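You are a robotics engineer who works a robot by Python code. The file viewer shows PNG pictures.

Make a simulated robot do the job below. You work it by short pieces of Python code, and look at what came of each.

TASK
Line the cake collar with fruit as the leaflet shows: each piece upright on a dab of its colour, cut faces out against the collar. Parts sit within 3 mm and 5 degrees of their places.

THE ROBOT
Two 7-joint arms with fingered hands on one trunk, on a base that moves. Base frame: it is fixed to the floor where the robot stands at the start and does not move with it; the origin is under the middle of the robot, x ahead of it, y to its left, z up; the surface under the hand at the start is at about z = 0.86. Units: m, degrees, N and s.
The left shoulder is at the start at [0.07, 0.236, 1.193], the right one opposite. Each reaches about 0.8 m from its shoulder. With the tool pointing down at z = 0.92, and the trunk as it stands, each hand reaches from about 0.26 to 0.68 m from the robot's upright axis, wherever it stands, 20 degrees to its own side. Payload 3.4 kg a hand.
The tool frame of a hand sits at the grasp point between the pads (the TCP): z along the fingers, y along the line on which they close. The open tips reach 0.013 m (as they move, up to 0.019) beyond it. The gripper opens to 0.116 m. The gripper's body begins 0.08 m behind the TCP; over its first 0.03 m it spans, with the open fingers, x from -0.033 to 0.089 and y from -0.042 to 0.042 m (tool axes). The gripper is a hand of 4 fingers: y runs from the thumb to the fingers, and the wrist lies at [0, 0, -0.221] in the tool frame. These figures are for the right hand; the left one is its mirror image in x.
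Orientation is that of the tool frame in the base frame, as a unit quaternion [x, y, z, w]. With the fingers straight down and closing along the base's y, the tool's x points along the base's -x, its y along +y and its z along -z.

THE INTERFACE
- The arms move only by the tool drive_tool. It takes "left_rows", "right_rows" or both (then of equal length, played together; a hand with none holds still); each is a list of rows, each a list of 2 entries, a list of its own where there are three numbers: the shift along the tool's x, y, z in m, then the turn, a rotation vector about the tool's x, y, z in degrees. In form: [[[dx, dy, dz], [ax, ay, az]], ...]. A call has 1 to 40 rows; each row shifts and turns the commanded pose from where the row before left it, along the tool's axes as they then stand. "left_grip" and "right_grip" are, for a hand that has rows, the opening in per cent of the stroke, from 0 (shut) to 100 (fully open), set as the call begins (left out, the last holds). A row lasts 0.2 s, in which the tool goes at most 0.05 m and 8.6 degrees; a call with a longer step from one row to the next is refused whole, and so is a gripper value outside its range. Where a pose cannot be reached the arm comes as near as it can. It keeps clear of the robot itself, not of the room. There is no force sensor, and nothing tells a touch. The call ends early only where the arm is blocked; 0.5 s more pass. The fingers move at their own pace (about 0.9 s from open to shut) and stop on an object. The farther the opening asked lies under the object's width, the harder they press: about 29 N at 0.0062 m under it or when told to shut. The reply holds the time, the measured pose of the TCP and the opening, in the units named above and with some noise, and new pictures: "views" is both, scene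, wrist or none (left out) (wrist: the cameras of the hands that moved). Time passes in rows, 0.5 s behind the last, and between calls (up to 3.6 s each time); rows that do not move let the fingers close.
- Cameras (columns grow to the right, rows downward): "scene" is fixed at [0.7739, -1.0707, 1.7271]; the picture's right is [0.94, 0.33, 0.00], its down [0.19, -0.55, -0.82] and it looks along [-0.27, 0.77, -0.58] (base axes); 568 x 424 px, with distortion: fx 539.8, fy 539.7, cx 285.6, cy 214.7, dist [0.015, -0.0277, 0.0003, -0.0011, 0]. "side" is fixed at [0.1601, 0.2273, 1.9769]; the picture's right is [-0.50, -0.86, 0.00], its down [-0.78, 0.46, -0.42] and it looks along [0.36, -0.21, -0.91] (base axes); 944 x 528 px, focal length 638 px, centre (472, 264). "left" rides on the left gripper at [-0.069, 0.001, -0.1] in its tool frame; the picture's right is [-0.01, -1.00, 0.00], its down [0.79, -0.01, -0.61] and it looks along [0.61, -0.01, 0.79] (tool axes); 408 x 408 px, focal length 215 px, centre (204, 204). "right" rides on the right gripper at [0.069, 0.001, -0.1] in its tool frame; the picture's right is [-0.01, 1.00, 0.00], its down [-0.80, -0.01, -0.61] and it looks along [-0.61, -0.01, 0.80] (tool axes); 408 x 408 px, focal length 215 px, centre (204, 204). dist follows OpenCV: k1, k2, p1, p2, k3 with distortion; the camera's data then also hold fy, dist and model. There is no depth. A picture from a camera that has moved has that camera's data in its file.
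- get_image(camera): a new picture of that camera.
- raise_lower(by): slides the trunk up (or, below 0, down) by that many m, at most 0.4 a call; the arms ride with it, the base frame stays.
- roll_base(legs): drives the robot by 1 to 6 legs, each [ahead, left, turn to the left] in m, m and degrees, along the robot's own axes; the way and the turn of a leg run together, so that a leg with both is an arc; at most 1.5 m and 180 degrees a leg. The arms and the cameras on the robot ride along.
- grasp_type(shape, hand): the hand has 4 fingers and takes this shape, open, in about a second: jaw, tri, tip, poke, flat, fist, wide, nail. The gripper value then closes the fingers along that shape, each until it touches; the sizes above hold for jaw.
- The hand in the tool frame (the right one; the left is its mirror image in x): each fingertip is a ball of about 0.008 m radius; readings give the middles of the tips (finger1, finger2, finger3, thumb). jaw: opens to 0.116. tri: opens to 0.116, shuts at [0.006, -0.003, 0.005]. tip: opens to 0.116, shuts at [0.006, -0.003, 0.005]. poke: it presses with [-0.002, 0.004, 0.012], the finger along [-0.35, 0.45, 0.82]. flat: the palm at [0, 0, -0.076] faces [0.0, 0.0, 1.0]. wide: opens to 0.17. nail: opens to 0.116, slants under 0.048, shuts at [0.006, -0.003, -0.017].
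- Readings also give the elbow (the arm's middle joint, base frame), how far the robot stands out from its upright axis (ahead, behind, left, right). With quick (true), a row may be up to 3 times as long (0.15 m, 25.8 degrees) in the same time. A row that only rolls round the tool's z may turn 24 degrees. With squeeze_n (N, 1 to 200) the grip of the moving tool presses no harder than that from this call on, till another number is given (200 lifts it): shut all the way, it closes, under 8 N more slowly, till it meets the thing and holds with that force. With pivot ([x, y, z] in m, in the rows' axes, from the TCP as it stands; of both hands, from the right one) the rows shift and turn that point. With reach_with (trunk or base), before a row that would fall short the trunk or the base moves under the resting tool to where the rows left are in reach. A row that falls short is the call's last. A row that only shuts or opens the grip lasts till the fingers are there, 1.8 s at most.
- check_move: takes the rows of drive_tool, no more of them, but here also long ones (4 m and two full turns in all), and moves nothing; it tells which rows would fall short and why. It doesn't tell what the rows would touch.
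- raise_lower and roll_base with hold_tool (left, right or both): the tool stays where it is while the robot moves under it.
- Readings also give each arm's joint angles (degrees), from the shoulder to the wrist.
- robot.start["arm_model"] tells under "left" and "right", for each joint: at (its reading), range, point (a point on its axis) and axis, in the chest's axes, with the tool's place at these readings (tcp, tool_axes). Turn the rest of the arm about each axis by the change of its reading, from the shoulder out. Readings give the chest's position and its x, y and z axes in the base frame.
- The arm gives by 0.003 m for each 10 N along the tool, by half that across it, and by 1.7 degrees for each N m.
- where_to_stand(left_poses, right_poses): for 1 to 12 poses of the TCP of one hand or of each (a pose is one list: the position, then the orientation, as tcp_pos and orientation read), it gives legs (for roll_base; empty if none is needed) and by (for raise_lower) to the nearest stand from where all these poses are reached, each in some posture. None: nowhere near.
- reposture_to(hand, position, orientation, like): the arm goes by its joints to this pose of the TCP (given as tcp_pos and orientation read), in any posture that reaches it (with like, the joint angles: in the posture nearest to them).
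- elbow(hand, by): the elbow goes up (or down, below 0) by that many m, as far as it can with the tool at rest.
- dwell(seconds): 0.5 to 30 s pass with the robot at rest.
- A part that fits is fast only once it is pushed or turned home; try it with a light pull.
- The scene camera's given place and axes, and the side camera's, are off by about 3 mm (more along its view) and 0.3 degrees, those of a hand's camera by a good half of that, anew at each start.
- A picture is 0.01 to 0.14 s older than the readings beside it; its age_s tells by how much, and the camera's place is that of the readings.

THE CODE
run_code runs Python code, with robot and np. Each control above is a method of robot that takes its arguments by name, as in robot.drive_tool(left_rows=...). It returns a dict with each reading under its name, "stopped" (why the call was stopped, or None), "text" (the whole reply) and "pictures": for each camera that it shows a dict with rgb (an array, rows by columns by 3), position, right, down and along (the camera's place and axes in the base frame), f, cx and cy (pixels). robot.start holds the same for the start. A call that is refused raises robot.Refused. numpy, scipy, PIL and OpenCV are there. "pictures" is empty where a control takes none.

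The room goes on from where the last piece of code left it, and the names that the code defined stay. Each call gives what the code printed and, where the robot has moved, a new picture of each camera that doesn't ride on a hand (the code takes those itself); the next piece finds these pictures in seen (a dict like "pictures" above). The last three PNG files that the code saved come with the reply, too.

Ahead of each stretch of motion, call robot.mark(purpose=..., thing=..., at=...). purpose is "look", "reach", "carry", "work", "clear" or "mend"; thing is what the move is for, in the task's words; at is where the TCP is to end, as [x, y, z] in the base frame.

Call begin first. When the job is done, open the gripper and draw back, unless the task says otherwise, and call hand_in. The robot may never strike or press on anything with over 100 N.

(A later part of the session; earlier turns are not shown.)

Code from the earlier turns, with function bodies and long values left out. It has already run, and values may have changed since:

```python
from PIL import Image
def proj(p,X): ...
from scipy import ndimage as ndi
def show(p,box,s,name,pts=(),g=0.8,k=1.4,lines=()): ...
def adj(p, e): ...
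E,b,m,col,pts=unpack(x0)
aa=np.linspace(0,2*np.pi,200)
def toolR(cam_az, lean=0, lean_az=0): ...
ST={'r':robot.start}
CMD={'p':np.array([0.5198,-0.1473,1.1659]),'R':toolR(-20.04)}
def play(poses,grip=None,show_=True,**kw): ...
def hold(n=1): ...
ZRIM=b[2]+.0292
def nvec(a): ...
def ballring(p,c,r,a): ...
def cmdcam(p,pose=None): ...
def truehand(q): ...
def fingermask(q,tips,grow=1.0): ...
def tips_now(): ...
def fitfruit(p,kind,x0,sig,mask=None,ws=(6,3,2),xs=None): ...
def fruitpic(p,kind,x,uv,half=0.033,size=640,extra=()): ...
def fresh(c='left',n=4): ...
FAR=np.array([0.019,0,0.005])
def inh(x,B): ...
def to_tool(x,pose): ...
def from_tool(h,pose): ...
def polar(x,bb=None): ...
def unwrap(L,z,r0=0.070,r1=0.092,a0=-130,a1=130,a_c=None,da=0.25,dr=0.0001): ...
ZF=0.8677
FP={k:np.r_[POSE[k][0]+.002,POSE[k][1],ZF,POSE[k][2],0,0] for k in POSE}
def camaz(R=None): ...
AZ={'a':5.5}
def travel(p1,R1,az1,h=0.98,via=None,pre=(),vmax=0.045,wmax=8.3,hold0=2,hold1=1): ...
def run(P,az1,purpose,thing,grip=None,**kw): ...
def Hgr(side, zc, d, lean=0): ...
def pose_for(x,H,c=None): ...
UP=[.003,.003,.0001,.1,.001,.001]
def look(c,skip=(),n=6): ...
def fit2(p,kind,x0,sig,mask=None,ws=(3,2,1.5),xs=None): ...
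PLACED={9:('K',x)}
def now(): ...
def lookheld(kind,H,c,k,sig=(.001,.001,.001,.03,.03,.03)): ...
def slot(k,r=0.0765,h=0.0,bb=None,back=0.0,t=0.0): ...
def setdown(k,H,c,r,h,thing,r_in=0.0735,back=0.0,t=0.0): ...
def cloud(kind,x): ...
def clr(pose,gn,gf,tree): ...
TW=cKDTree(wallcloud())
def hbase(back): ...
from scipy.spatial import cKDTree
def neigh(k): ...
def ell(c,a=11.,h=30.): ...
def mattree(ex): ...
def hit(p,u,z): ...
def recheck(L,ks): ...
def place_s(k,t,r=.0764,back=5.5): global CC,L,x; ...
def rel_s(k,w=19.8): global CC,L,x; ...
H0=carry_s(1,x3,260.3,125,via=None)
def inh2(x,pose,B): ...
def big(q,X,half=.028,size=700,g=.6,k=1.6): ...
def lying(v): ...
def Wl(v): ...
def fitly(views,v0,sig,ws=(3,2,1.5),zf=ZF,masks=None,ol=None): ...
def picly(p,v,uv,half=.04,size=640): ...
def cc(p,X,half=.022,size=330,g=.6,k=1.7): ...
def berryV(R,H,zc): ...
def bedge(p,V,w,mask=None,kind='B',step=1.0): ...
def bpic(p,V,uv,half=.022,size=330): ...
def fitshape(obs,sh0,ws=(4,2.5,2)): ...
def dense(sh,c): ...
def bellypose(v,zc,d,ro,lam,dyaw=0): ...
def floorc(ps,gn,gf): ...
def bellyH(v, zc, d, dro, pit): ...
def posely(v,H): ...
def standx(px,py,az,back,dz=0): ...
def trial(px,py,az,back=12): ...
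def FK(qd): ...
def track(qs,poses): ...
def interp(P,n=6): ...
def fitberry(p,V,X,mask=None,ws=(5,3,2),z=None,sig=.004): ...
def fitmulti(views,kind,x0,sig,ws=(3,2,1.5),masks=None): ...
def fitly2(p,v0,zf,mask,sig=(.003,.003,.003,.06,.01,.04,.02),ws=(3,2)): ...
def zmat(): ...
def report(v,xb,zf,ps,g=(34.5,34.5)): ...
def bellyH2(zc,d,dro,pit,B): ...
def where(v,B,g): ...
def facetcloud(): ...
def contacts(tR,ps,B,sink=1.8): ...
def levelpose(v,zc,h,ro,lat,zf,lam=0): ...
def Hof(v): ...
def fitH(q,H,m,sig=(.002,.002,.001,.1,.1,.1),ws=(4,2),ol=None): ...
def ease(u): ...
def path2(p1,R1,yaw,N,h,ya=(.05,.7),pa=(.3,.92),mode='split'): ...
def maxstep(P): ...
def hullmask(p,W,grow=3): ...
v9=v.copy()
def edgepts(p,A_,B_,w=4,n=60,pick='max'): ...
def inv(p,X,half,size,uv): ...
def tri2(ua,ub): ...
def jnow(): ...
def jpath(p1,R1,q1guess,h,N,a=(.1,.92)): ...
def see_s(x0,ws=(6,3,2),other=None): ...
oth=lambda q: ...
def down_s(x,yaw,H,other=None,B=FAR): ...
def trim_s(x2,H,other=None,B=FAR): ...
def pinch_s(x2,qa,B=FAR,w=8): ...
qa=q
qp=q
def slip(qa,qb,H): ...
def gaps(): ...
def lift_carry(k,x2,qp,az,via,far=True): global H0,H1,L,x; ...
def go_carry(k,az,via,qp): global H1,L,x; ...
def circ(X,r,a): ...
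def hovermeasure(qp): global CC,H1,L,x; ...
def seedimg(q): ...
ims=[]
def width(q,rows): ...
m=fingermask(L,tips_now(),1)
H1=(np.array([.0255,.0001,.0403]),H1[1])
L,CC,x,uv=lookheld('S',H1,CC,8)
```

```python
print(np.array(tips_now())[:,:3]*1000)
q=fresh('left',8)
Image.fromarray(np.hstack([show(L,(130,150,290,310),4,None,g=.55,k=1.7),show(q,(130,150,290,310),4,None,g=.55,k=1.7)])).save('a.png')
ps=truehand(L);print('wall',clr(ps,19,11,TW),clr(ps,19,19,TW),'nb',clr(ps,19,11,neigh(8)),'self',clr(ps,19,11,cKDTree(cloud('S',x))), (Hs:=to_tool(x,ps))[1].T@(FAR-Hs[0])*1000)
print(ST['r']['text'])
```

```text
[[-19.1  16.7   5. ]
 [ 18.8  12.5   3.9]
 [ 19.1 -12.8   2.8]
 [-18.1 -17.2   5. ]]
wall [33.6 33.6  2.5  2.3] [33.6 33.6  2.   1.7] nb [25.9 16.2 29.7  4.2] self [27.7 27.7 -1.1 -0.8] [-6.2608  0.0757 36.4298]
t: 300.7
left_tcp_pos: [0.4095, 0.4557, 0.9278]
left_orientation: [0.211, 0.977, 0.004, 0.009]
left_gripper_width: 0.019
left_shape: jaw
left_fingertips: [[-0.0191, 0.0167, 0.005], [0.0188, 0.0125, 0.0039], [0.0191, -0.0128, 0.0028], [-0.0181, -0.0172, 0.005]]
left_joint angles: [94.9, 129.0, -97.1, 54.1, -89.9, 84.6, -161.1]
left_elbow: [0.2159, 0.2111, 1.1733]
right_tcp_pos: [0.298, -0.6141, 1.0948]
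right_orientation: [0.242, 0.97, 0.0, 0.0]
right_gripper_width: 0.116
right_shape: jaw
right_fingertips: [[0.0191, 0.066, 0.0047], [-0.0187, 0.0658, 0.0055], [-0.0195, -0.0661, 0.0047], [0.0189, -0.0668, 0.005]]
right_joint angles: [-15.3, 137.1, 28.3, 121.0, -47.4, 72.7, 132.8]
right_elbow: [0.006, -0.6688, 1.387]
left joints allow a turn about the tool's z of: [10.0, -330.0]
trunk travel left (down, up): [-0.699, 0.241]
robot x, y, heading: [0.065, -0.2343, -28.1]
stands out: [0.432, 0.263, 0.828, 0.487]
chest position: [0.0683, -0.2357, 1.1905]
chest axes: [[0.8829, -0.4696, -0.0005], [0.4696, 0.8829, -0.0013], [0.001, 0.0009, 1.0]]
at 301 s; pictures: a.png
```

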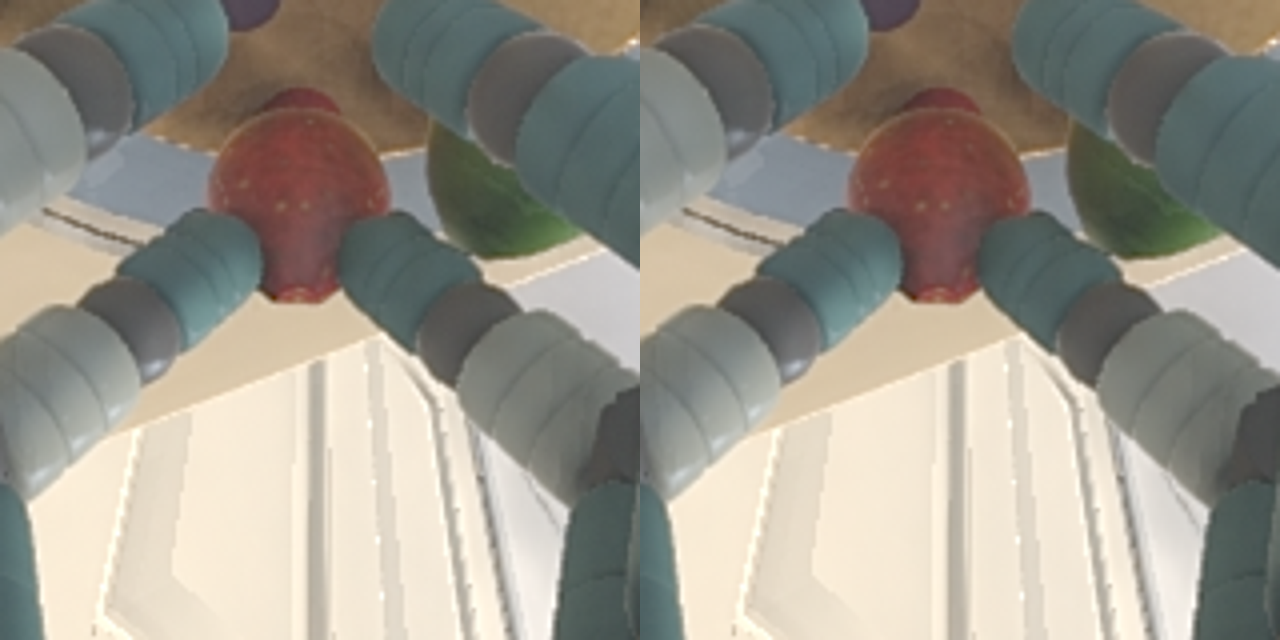

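```python
print(ZRIM,b)
an=np.linspace(0,2*np.pi,200);t,R=truehand(L)
lines=[proj(L,circ(np.r_[b[:2],ZRIM],.0793,an))]+[ballring(L,t+R@np.array(tp[:3]),.008,aa[::4]) for tp in tips_now()]+[proj(L,circ(np.r_[b[:2],b[2]],.0793,an))]
im=show(L,(40,110,370,300),3.8,None,g=.6,k=1.5,lines=lines)
a8=b[3]+np.radians(240)
im2=unwrap(L,ZRIM,a0=-75,a1=75,a_c=a8,da=.12)
Image.fromarray(np.vstack([im[:,:1250],im2[:,:1250]])).save('a.png')
for tp in tips_now():
    X=t+R@np.array(tp[:3]);print('r %.1f z %.1f'%(np.linalg.norm(X[:2]-b[:2])*1000,(X[2]-b[2])*1000))
```

```text
0.9174236538988503 [ 0.4565  0.4314  0.8882 -1.4757  0.0687  0.0688  0.0438]
r 37.0 z 37.3
r 72.0 z 37.7
r 72.3 z 38.5
r 37.9 z 36.8
at 301 s; pictures: a.png
```

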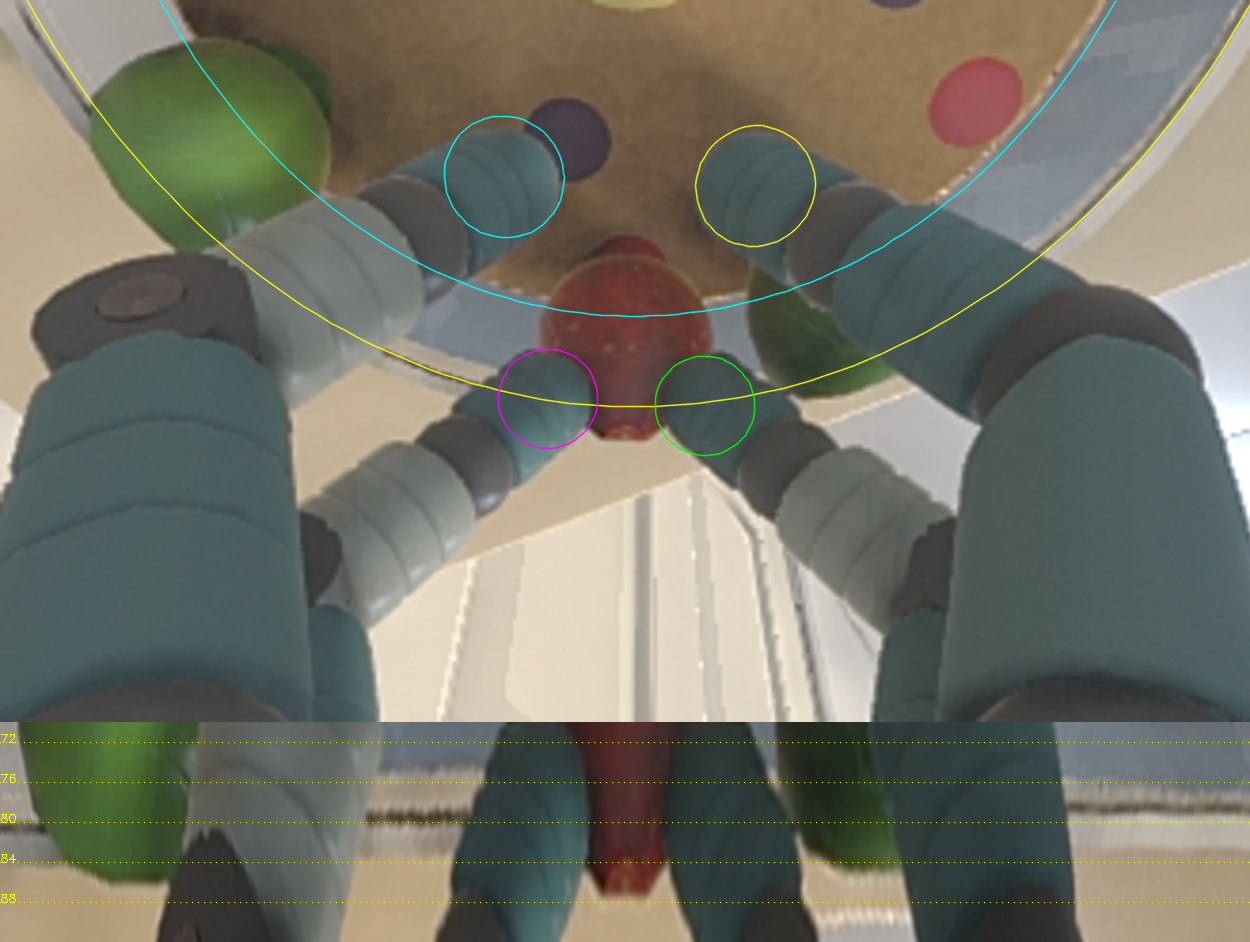

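```python
for g in (20,21,22,23): print(g,'wall',clr(ps,g,g,TW),'nb',clr(ps,g,g,neigh(8)))
print(polar(PLACED[9][1]))
```

```text
20 wall [33.4 33.4  1.9  1.6] nb [25.4 15.9 34.1  0. ]
21 wall [33.2 33.1  1.8  1.5] nb [25.  15.7 34.  -0.4]
22 wall [32.9 32.9  1.7  1.4] nb [24.6 15.4 33.6 -0.8]
23 wall [32.7 32.6  1.7  1.3] nb [24.2 15.2 33.3 -1.2]
o9 r 76.4 t 0.2 h 0.0 dyaw 0.6 tilt out 0.0 side -0.0
at 301 s; pictures: none, as the robot has not moved
```

```python
rel_s(8,w=21.9);print(np.array(tips_now())[:,:3]*1000)
```

```text
t 301.6 stop None p [0.4094 0.4557 0.9278] camaz -24.38 z [ 0.0193  0.004  -0.9998] w 0.0216 q [94.9, 129.0, -97.1, 54.1, -89.9, 84.6, -161.1] base [0.065, -0.2343, -28.1] chest [0.0683, -0.2357, 1.1905]
   err mm [0.6 0.5 1. ] deg [ 0.2  -0.29  0.03]
corr [ 0.19 -2.11  3.17] [ 0.32 -0.48 -0.  ] rms 0.21 8
upright o8 r 77.4 t -0.8 h 0.0 dyaw -3.0 tilt out 0.0 side 0.0 0.3
free    o8 r 77.1 t -1.0 h 0.1 dyaw -3.0 tilt out 0.6 side 0.9 0.2
  check K o9 r 76.3 t 0.3 h 0.0 dyaw 0.6 tilt out 0.0 side -0.0 rms 0.13 n 40
  check K o6 r 77.5 t 0.5 h 0.1 dyaw 4.1 tilt out 0.0 side -0.0 rms 0.20 n 100
  check S o5 r 76.1 t -0.8 h 0.1 dyaw 6.0 tilt out 0.0 side 0.0 rms 0.25 n 165
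[[-19.4  19.    5. ]
 [ 19.   14.3   3.3]
 [ 19.6 -14.3   2.8]
 [-17.6 -19.    4.7]]
at 302 s; pictures: scene, side, a.png
```

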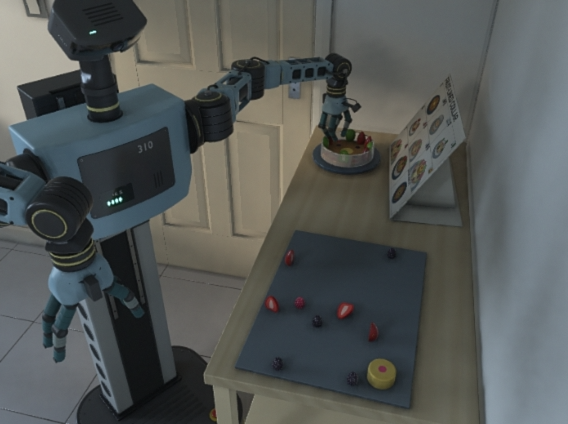

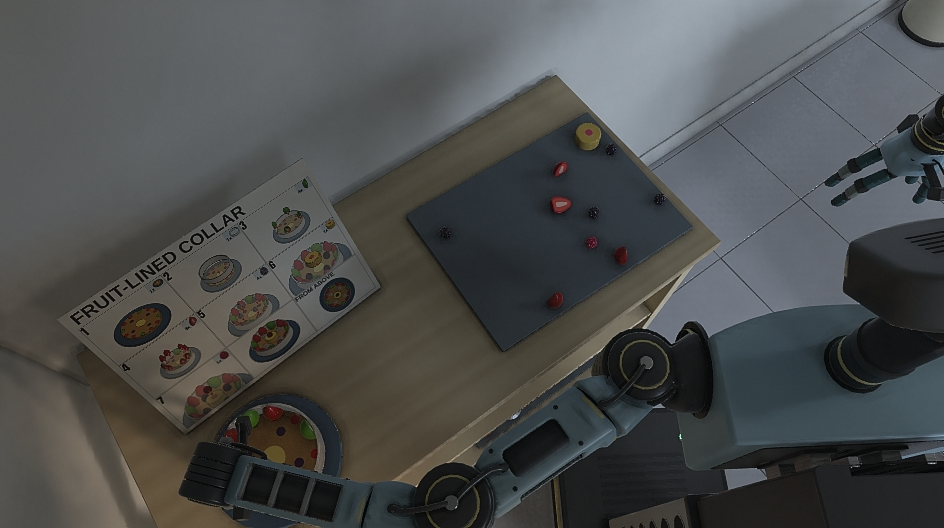

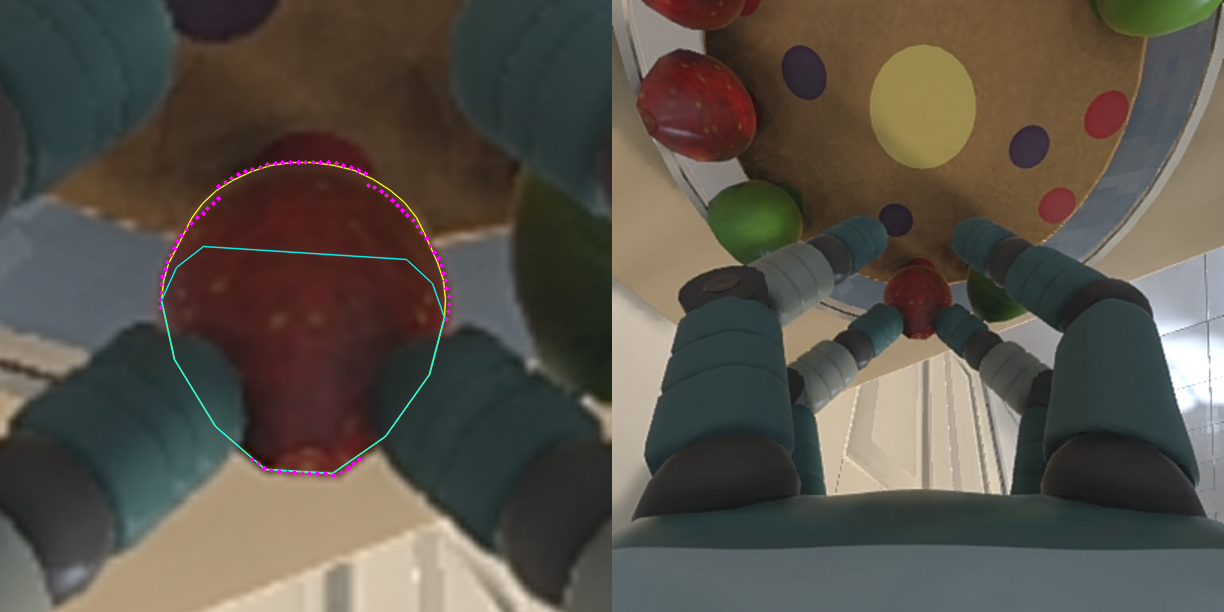

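```python
p0,R0=now();n8=nvec(b[3]+np.radians(240))
run([(p0+[0,0,.002]-n8*.0005,R0),(p0+[0,0,.004]-n8*.001,R0),(p0+[0,0,.007]-n8*.0015,R0)],AZ['a'],'clear','strawberry')
L,CC=look(CC,('o8',));m=fingermask(L,tips_now(),1);x,rms,uv=fit2(L,'S',PLACED[8][1],UP,m);print(polar(x),rms);print(np.array(tips_now())[:,:3]*1000)
Image.fromarray(np.hstack([fruitpic(L,'S',x,uv,size=612),show(L,(0,0,408,408),1.5,None)])).save('a.png')
```

```text
t 302.8 stop None p [0.4103 0.4548 0.9347] camaz -24.38 z [ 0.0193  0.004  -0.9998] w 0.0209 q [94.0, 129.0, -96.0, 54.5, -89.8, 85.2, -160.7] base [0.065, -0.2343, -28.1] chest [0.0682, -0.2357, 1.1905]
   err mm [0.1 0.3 0.9] deg [ 0.2  -0.29  0.03]
corr [ 0.15 -2.43  2.59] [ 0.35 -0.53 -0.02] rms 0.19 8
o8 r 75.2 t -0.0 h 0.0 dyaw -6.8 tilt out 0.0 side 0.0 0.306538836399767
[[-19.4  19.    5. ]
 [ 18.5  14.4   3.1]
 [ 19.1 -15.6   4. ]
 [-17.6 -19.    4.7]]
at 303 s; pictures: scene, side, a.png
```

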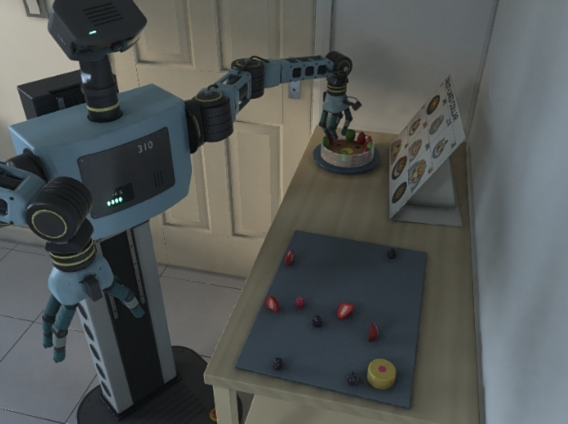

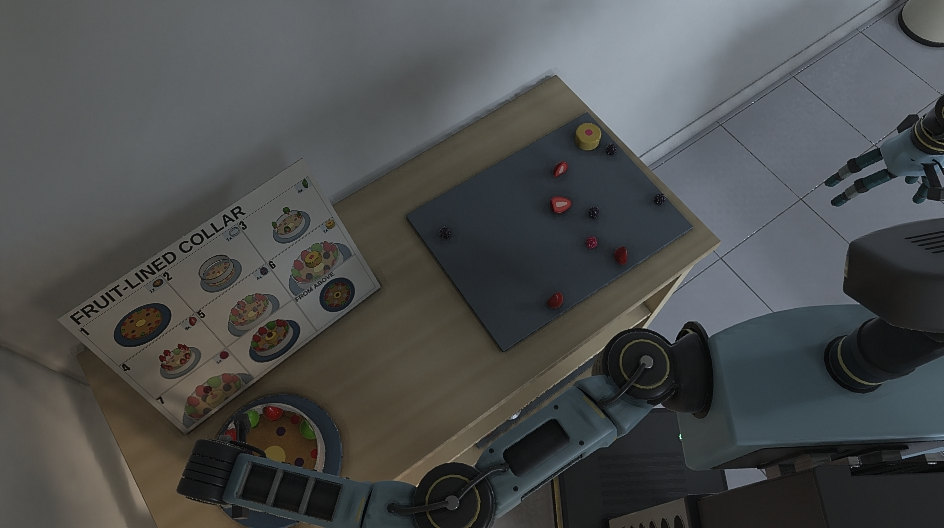

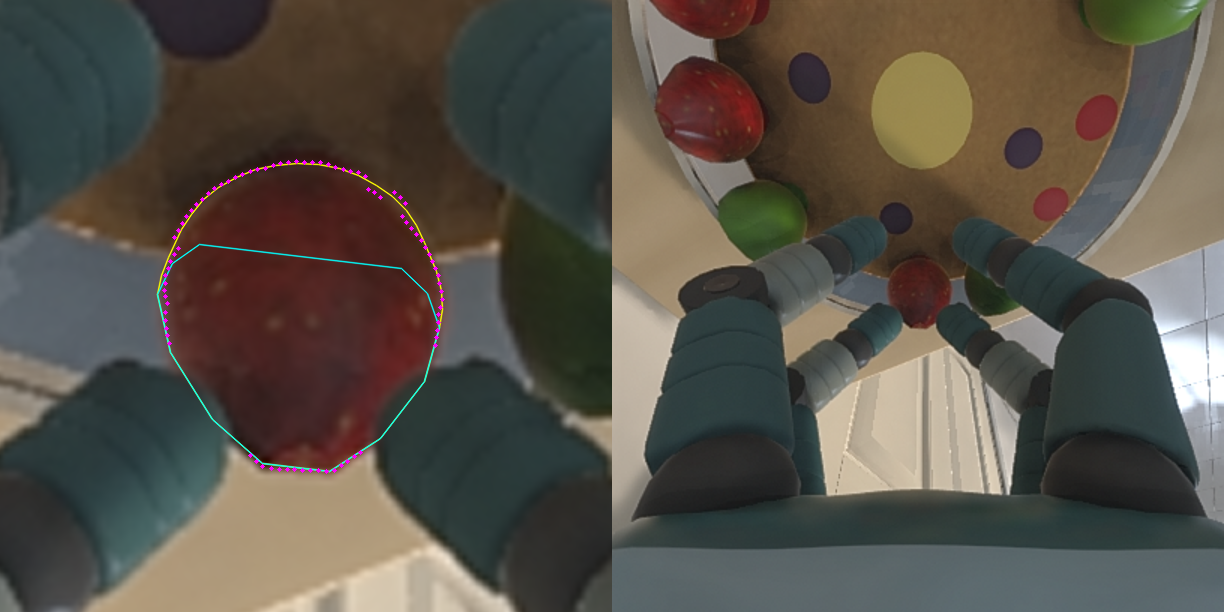

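```python
xf,rms,uv=fit2(L,'S',x,[.003,.003,.003,.1,.1,.1],m);print('free',polar(xf),rms)
xc,rms,uvc,sd=fitfruit(L,'S',x,UP,m,ws=(3,2));print('colour',polar(xc),rms,len(uvc))
ps=truehand(L);print('self',clr(ps,22,14,cKDTree(cloud('S',x))))
Image.fromarray(show(L,(150,150,260,250),10,None,g=.5,k=1.9)).save('a.png')
```

```text
free o8 r 75.2 t 0.0 h -1.1 dyaw -6.2 tilt out 2.0 side 0.1 0.14118632594512803
colour o8 r 75.8 t 0.1 h 0.0 dyaw -2.4 tilt out 0.0 side 0.0 0.3882316828889932 58
self [30.6 30.6  3.7  3.9]
at 303 s; pictures: a.png
```

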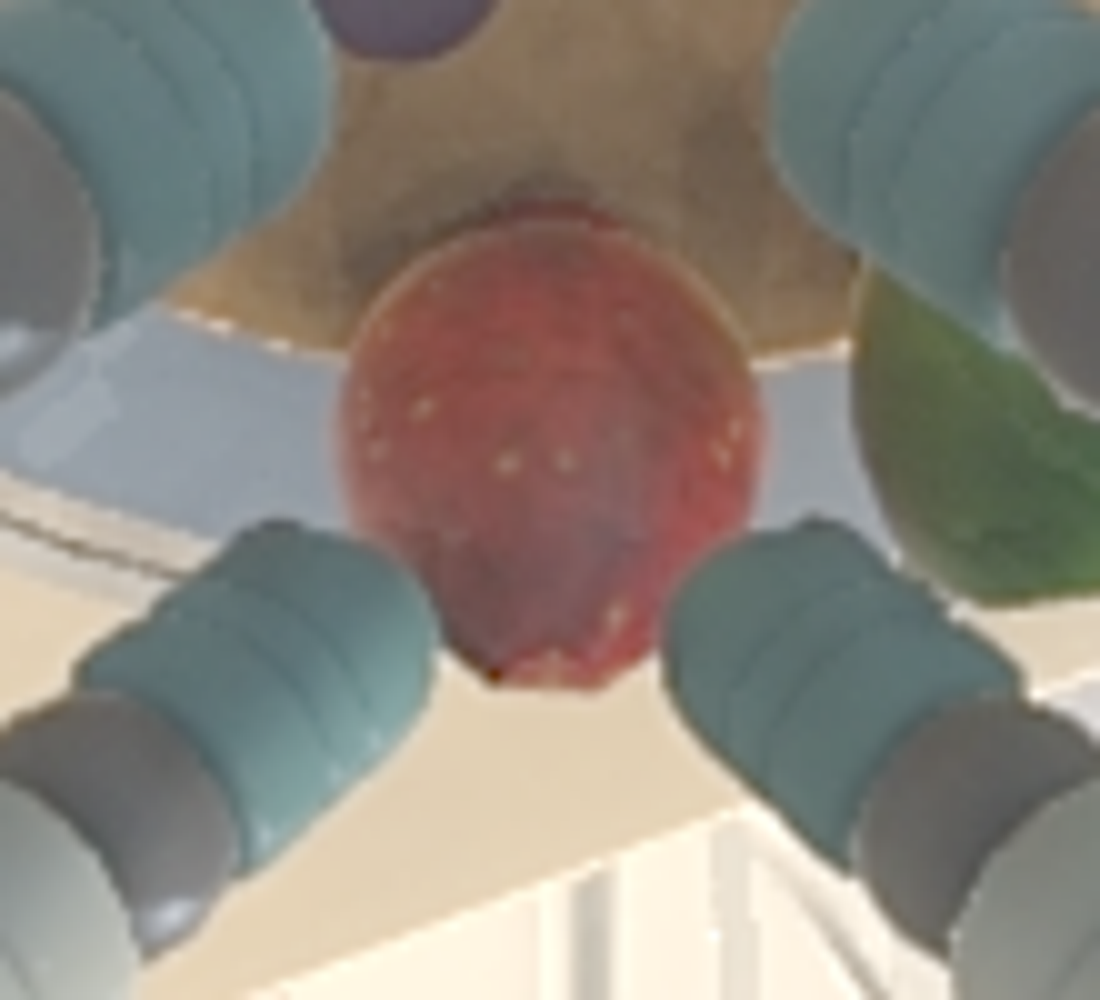

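```python
x8=(x+xc)/2;PLACED[8]=('S',x8);print(polar(x8))
for g in (22,26,28,32): print(g,clr(ps,g,g,neigh(8)),clr(ps,g,g,TW))
LEFT=['S3','S6','S7']
SD=adj(fresh('side',16),E['side']);SC=adj(fresh('scene',16),E['scene'])
for ro in (-15,15):
    v,rms,U,sd=fitly([SD,SC],np.r_[v9[:5],np.radians(ro)],[.01,.01,.002,.3,.03,.3],ws=(4,3,2,1.5),zf=.8703)
    print((v[:3]*1000).round(1),np.degrees(v[3:]).round(1),'rms %.2f'%rms,[len(u) for u in U],np.degrees(sd[3:]).round(1))
Image.fromarray(np.hstack([picly(SD,v,U[0]),picly(SC,v,U[1])])).save('a.png');v9=v.copy()
```

```text
o8 r 75.5 t 0.0 h 0.0 dyaw -4.6 tilt out 0.0 side 0.0
22 [28.2 19.3 35.7  2.2] [36.3 36.   7.7  7.2]
26 [26.3 18.5 34.2  0.6] [35.3 35.   7.3  6.7]
28 [25.3 18.1 33.4 -0.3] [34.8 34.5  7.2  6.5]
32 [23.5 17.4 32.  -1.6] [33.8 33.4  6.8  6.1]
[ 619.5 -249.7  885.5] [256.6 -15.7  18.3] rms 0.32 [82, 74] [1.  1.  1.9]
[ 619.5 -249.7  885.5] [256.7 -15.6  18.4] rms 0.32 [82, 74] [1.  1.  1.9]
at 303 s; pictures: a.png
```

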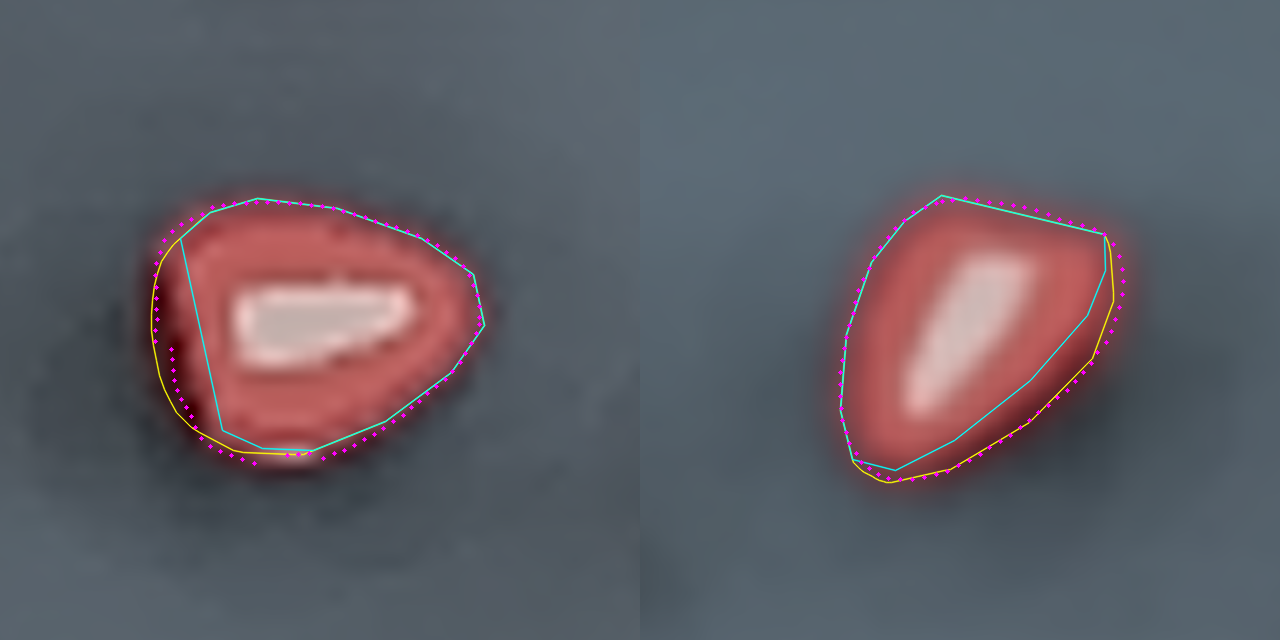

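```python
FP['S3']=np.r_[.6860,-.2925,ZF,np.radians(182.7),0,0]
HS=Hgr(180,.0340,.0018,-4)
p1,R1=pose_for(FP['S3']+[0,0,.018,0,0,0],HS)
run(travel(p1,R1,camaz(R1),h=.988),camaz(R1),'reach','strawberry',grip=26);print(gaps())
x,q=see_s(FP['S3'])
```

```text
t 308.7 stop None p [ 0.7072 -0.2927  0.9262] camaz 2.40 z [ 0.0698  0.0075 -0.9975] w 0.0262 q [84.0, 37.3, -88.6, 69.6, -97.4, 84.6, -27.0] base [0.065, -0.2343, -28.1] chest [0.0712, -0.2367, 1.1937]
   err mm [ 0.8 -1.2  0.2] deg [ 0.26 -0.01 -0.28]
(np.float64(26.2), np.float64(26.3))
colour [ 685.7 -293.   868.1] yaw 183.0 tilt [-0.  0.] 0.25 86 | grad [ 685.6 -292.9  868.1] yaw 183.1 tilt [-0.  0.] 0.19 108 | free z [ 685.7 -292.9  868.2] yaw 183.0 tilt [-0.  0.]
at 309 s; pictures: scene, side, a.png
```

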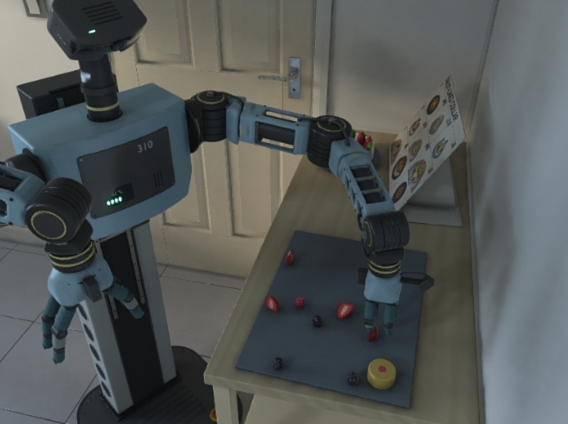

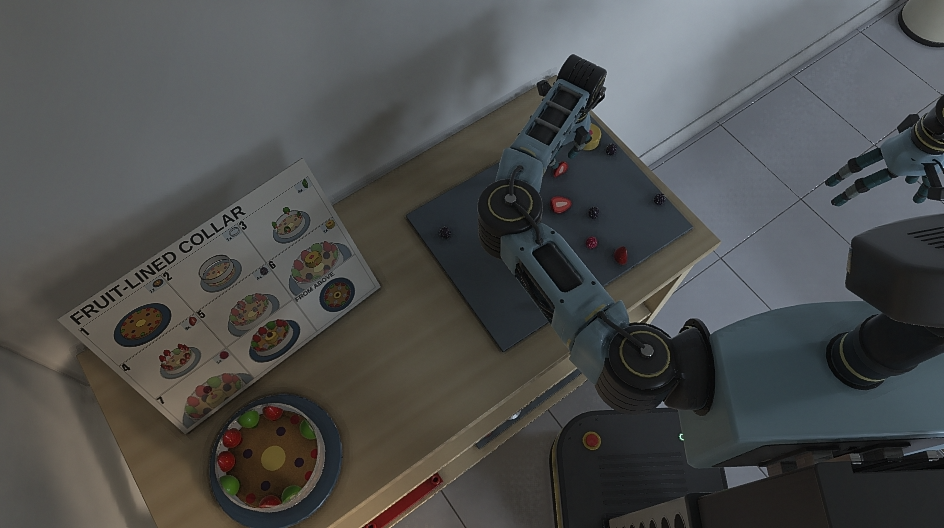

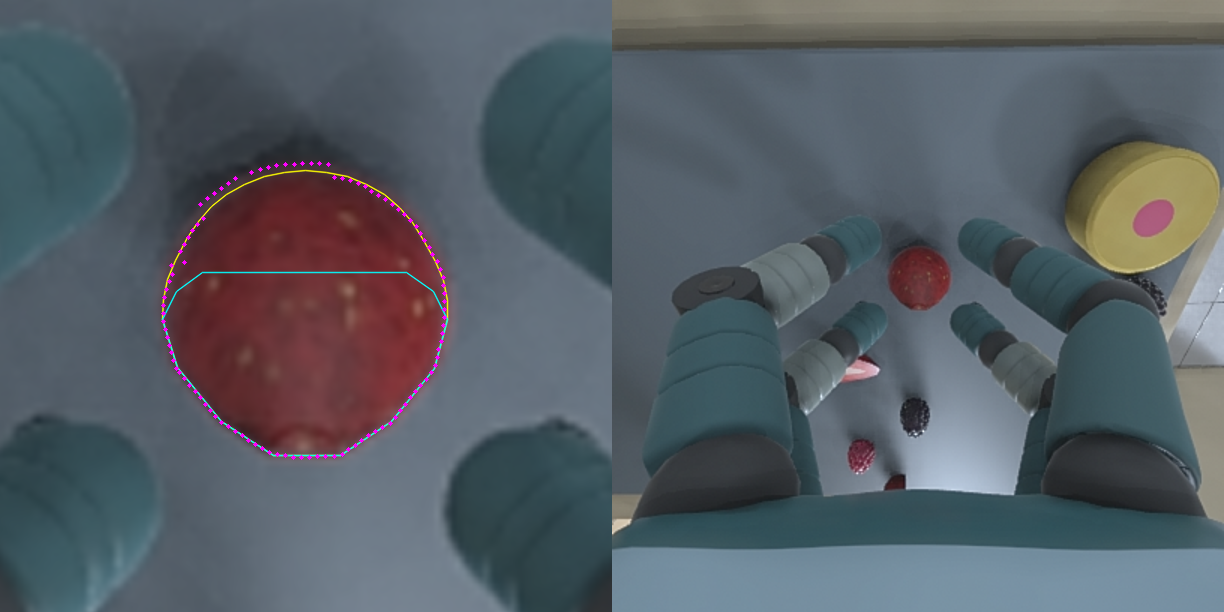

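```python
qPine=[q];x2,q=down_s(x,183,HS);qPine.append(q)
```

```text
t 309.8 stop None p [ 0.7078 -0.2934  0.9084] camaz 2.97 z [ 0.0678  0.0078 -0.9977] w 0.0262 q [82.4, 36.6, -89.1, 68.2, -98.1, 82.7, -26.9] base [0.065, -0.2343, -28.1] chest [0.0713, -0.2367, 1.1937]
   err mm [ 1.8 -1.5 -0. ] deg [ 0.24  0.11 -0.01]
colour [ 684.8 -293.   868.3] yaw 183.5 tilt [-0.  0.] 0.30 81 | grad [ 684.8 -292.8  868.4] yaw 183.2 tilt [-0. -0.] 0.21 117 | free z [ 685.9 -292.7  869.7] yaw 182.3 tilt [-0. -0.]
ball in fruit [-2.7  0.1 33.8]
at 310 s; pictures: scene, side, a.png
```

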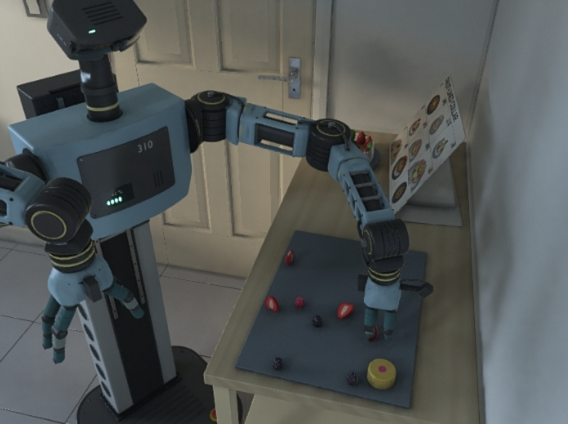

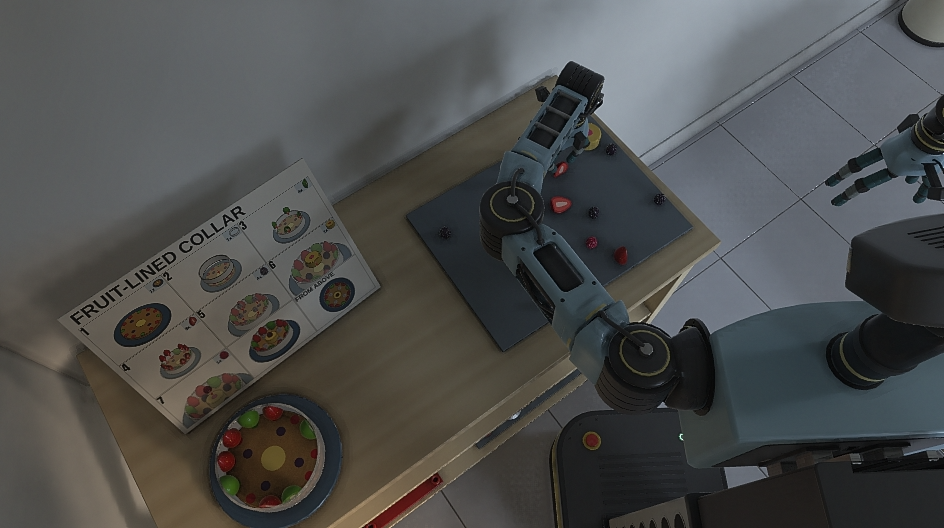

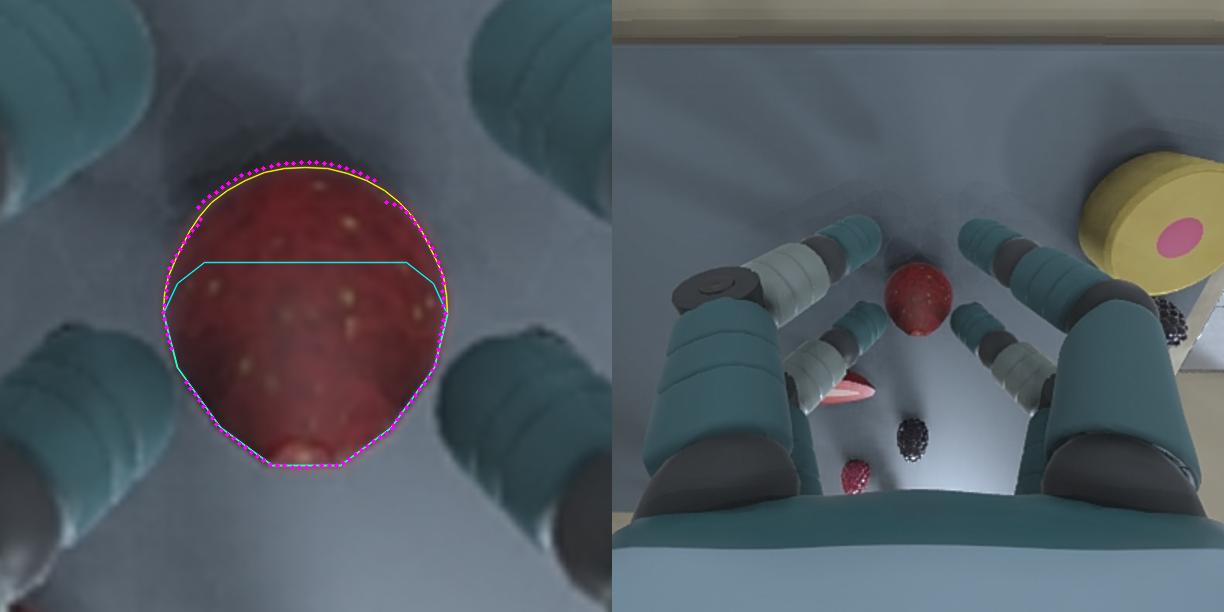

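```python
HS=Hgr(180,.0338,.0015,-4)
x2,q=trim_s(x2,HS);qa=q
def pinch_s(x2,qa,B=FAR,w=9,win=(-2.5,-1.2)):
    v_=inh(x2,B)
    if win[0]<=v_[0]<=win[1] and abs(v_[1])<1.3:
        robot.mark(purpose='reach',thing='strawberry',at=[float(c) for c in CMD['p']]);play(hold(1),grip=w/1.16)
        q=cmdcam(fresh('left',8));print(gaps());slip(qa,q,to_tool(x2,now()))
        Image.fromarray(np.hstack([fruitpic(qa,'S',x2,[],size=612),fruitpic(q,'S',x2,[],size=612)])).save('a.png');return q
    print('NOT PINCHED')
qp=pinch_s(x2,qa)
```

```text
colour [ 684.1 -293.7  868.4] yaw 183.7 tilt [-0.  0.] 0.27 85 | grad [ 684.1 -293.5  868.4] yaw 182.9 tilt [-0. -0.] 0.21 118 | free z [ 685.  -293.4  869.6] yaw 182.1 tilt [-0. -0.]
ball in fruit [-2.3 -0.7 33.8]
t 311.2 stop None p [ 0.7085 -0.2914  0.9086] camaz 2.97 z [ 0.0678  0.0078 -0.9977] w 0.0144 q [82.4, 36.9, -89.1, 68.6, -98.1, 82.8, -26.8] base [0.065, -0.2343, -28.1] chest [0.0712, -0.2367, 1.1936]
   err mm [3.6 0.5 0.1] deg [ 0.24  0.11 -0.01]
(np.float64(9.1), np.float64(14.4))
slip px [0.67 0.33] ncc 0.84
at 311 s; pictures: scene, side, a.png
```

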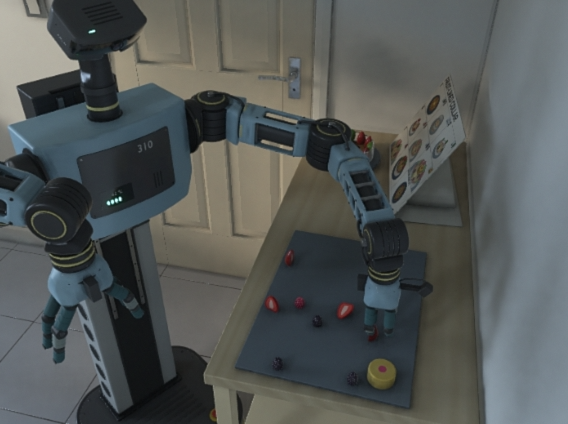

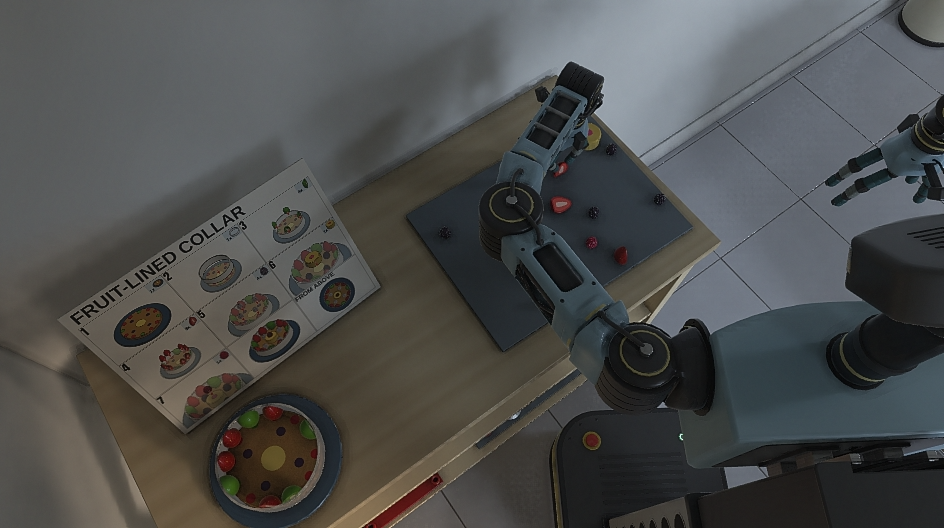

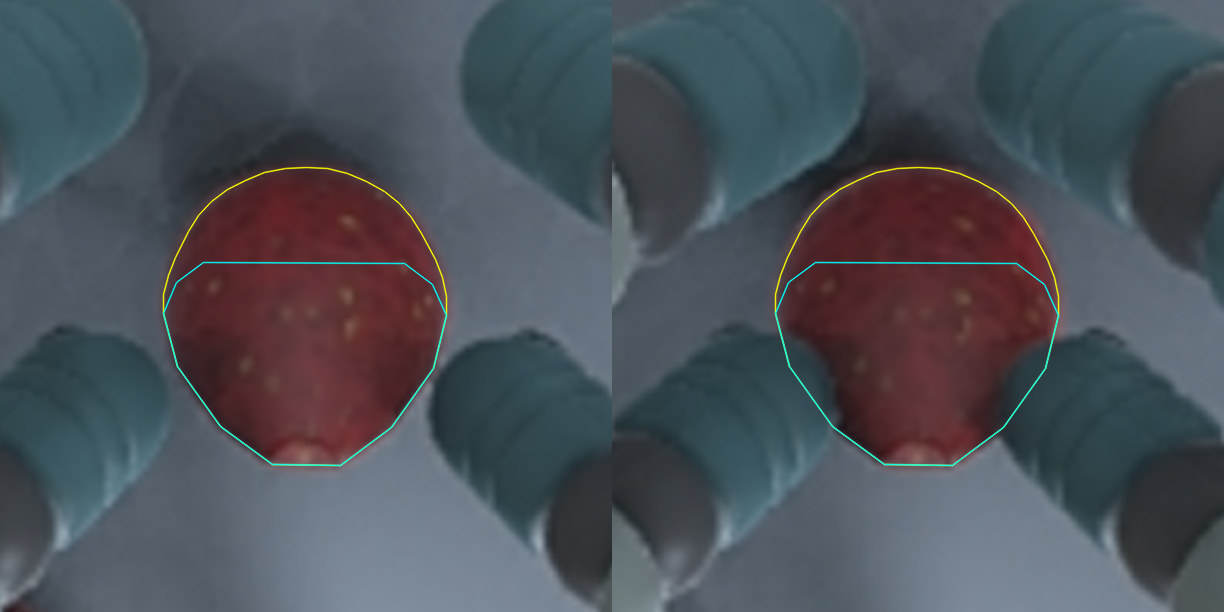

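```python
def lift_carry(k,x2,qp,az,via,far=True):
    global H0
    H0=to_tool(x2,now());p0,R0=now()
    run([(p0+[0,0,.003],R0),(p0+[0,0,.007],R0)],AZ['a'],'carry','strawberry',show_=False)
    q=cmdcam(fresh('left',6));d,ncc=slip(qp,q,H0);g=gaps();print(g)
    if d>2.0 or ncc<.5 or g[1 if far else 0]<12.8:
        print('HOLD DOUBTFUL');Image.fromarray(np.hstack([show(qp,(140,140,270,270),4.7,None),show(q,(140,140,270,270),4.7,None)])).save('a.png');return
    p1,R1=pose_for(slot(k,.0715,.046),H0,CC);az1=az+((camaz(R1)-az+180)%360-180)
    run(travel(p1,R1,az1,h=.985,via=via,vmax=.049),az1,'carry','strawberry');hovermeasure(qp)
lift_carry(11,x2,qp,65,None)
```

```text
slip px [0.17 0.  ] ncc 0.89
(np.float64(7.9), np.float64(15.1))
t 317.3 stop None p [0.4352 0.3894 0.972 ] camaz 65.31 z [ 0.0323  0.0682 -0.9971] w 0.0091 q [90.8, 138.2, -89.3, 82.4, -93.3, 87.6, -52.5] base [0.065, -0.2343, -28.1] chest [0.0699, -0.2343, 1.191]
   err mm [0.9 1.6 0.1] deg [ 0.28 -0.18 -0.16]
corr [0.6 1.  2.2] [ 0.14 -0.08 -0.12] rms 0.27 11
o11 r 68.4 t -1.3 h 45.7 dyaw -0.1 tilt out 0.2 side -0.0 -> o11 r 67.5 t -2.3 h 45.4 dyaw -0.1 tilt out -0.6 side -1.1 0.53 33
slip px [1.   4.33] ncc 0.15
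(np.float64(7.9), np.float64(10.1))
[23.6 -0.7 38.5] [22.7  0.4 38.9]
at 317 s; pictures: scene, side, a.png
```

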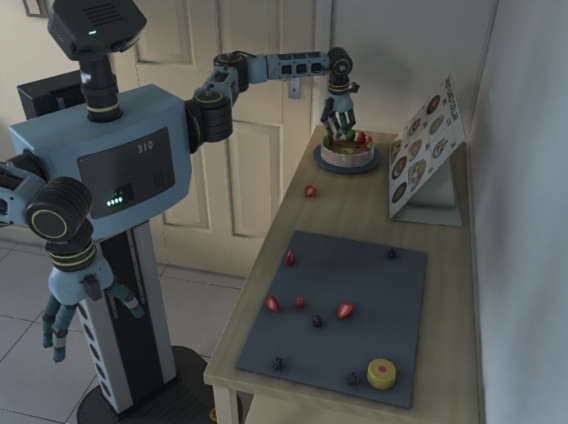

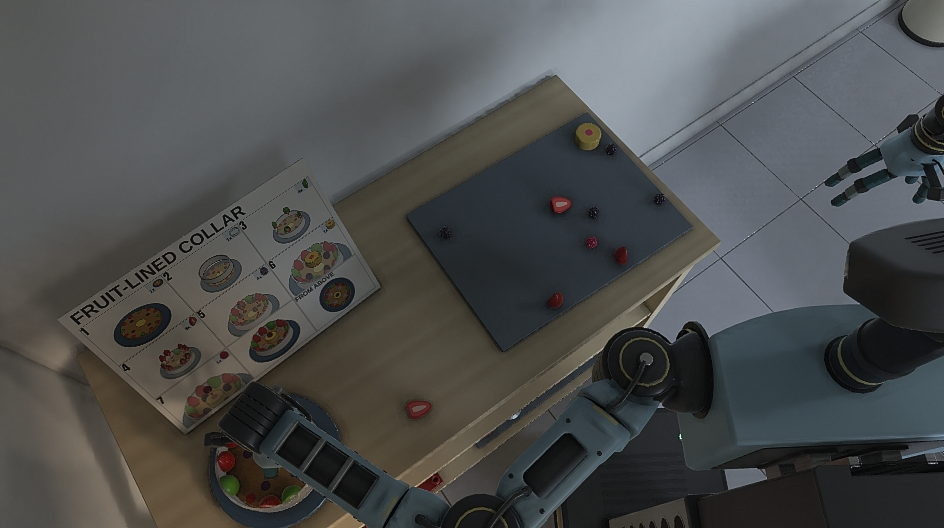

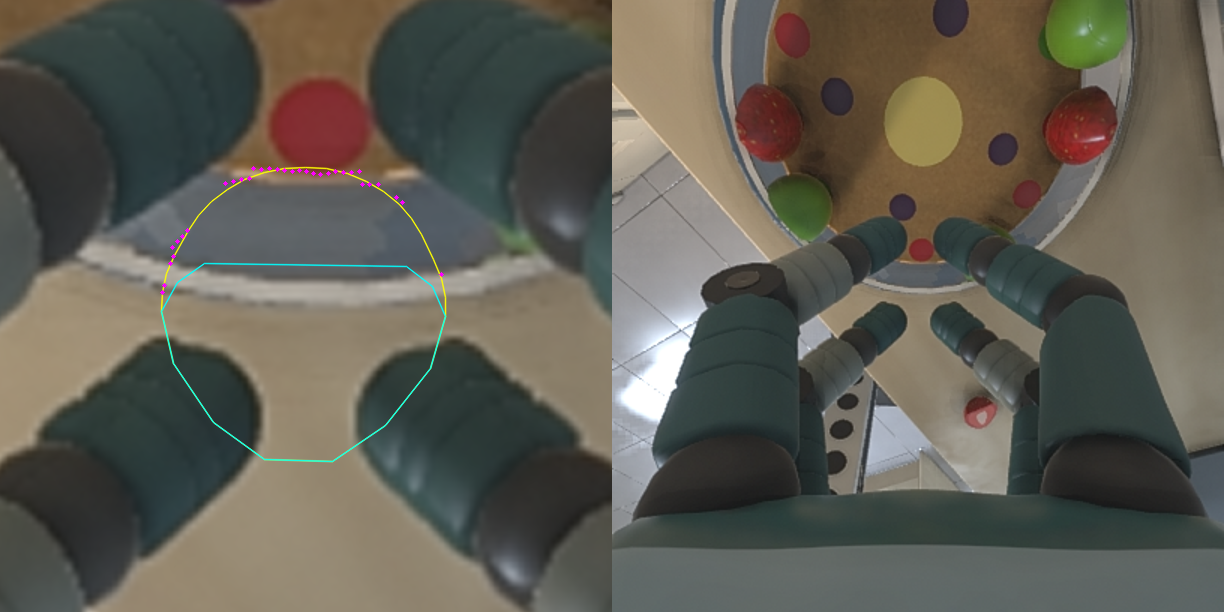

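```python
SD=adj(fresh('side',16),E['side']);SC=adj(fresh('scene',16),E['scene'])
X=hit(SD,(418,409),.877);print(X)
res=[]
for az in (230,250,270):
  for ro in (-16,16):
    try:
        v,rms,U,sd=fitly([SD,SC],np.r_[X,np.radians([az,-12.9,ro])],[.01,.01,.004,.4,.03,.2],ws=(4,3,2,1.5),zf=.8625)
        print((v[:3]*1000).round(1),np.degrees(v[3:]).round(1),'rms %.2f'%rms,[len(u) for u in U]);res.append((rms,v,U))
    except Exception as e: print(e)
rms,v,U=min(res,key=lambda r:r[0]);vS3=v.copy()
Image.fromarray(np.hstack([picly(SD,v,U[0],size=500),picly(SC,v,U[1],size=500),picly(L,v,np.zeros((0,2)),size=500)])).save('a.png')
for u in ((503,350),(406,217),(455,284),(450,440),(400,478)): print(u,hit(SD,u,.869 if u[1]<400 else .861).round(4))
recheck(L,list(PLACED))
```

```text
[0.4093 0.1865 0.877 ]
[409.8 184.8 877.4] [257.6 -12.  -17.2] rms 0.22 [99, 49]
[409.8 184.8 877.4] [257.6 -11.9 -17.1] rms 0.22 [99, 49]
[409.8 184.8 877.4] [257.6 -11.9 -17.3] rms 0.22 [99, 49]
[409.8 184.8 877.4] [257.6 -11.9 -17.1] rms 0.22 [99, 49]
[409.8 184.8 877.4] [257.6 -11.9 -17.3] rms 0.22 [99, 49]
[409.8 184.8 877.4] [257.6 -11.9 -17.1] rms 0.22 [99, 49]
(503, 350) [0.4269 0.0034 0.869 ]
(406, 217) [0.758  0.0258 0.869 ]
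(455, 284) [0.5832 0.0138 0.869 ]
(450, 440) [0.3386 0.1639 0.861 ]
(400, 478) [0.3269 0.2666 0.861 ]
  check K o9 r 75.8 t 0.2 h 0.0 dyaw 4.6 tilt out 0.0 side -0.0 rms 0.29 n 91
  check K o0 r 75.7 t 0.5 h 0.0 dyaw 2.2 tilt out 0.0 side 0.0 rms nan n 0
  check S o2 r 77.0 t -0.3 h 0.0 dyaw -3.7 tilt out 0.0 side -0.0 rms 0.31 n 125
  check S o8 r 75.7 t -0.0 h 0.0 dyaw -1.5 tilt out 0.0 side 0.0 rms 0.22 n 122
at 317 s; pictures: a.png
```

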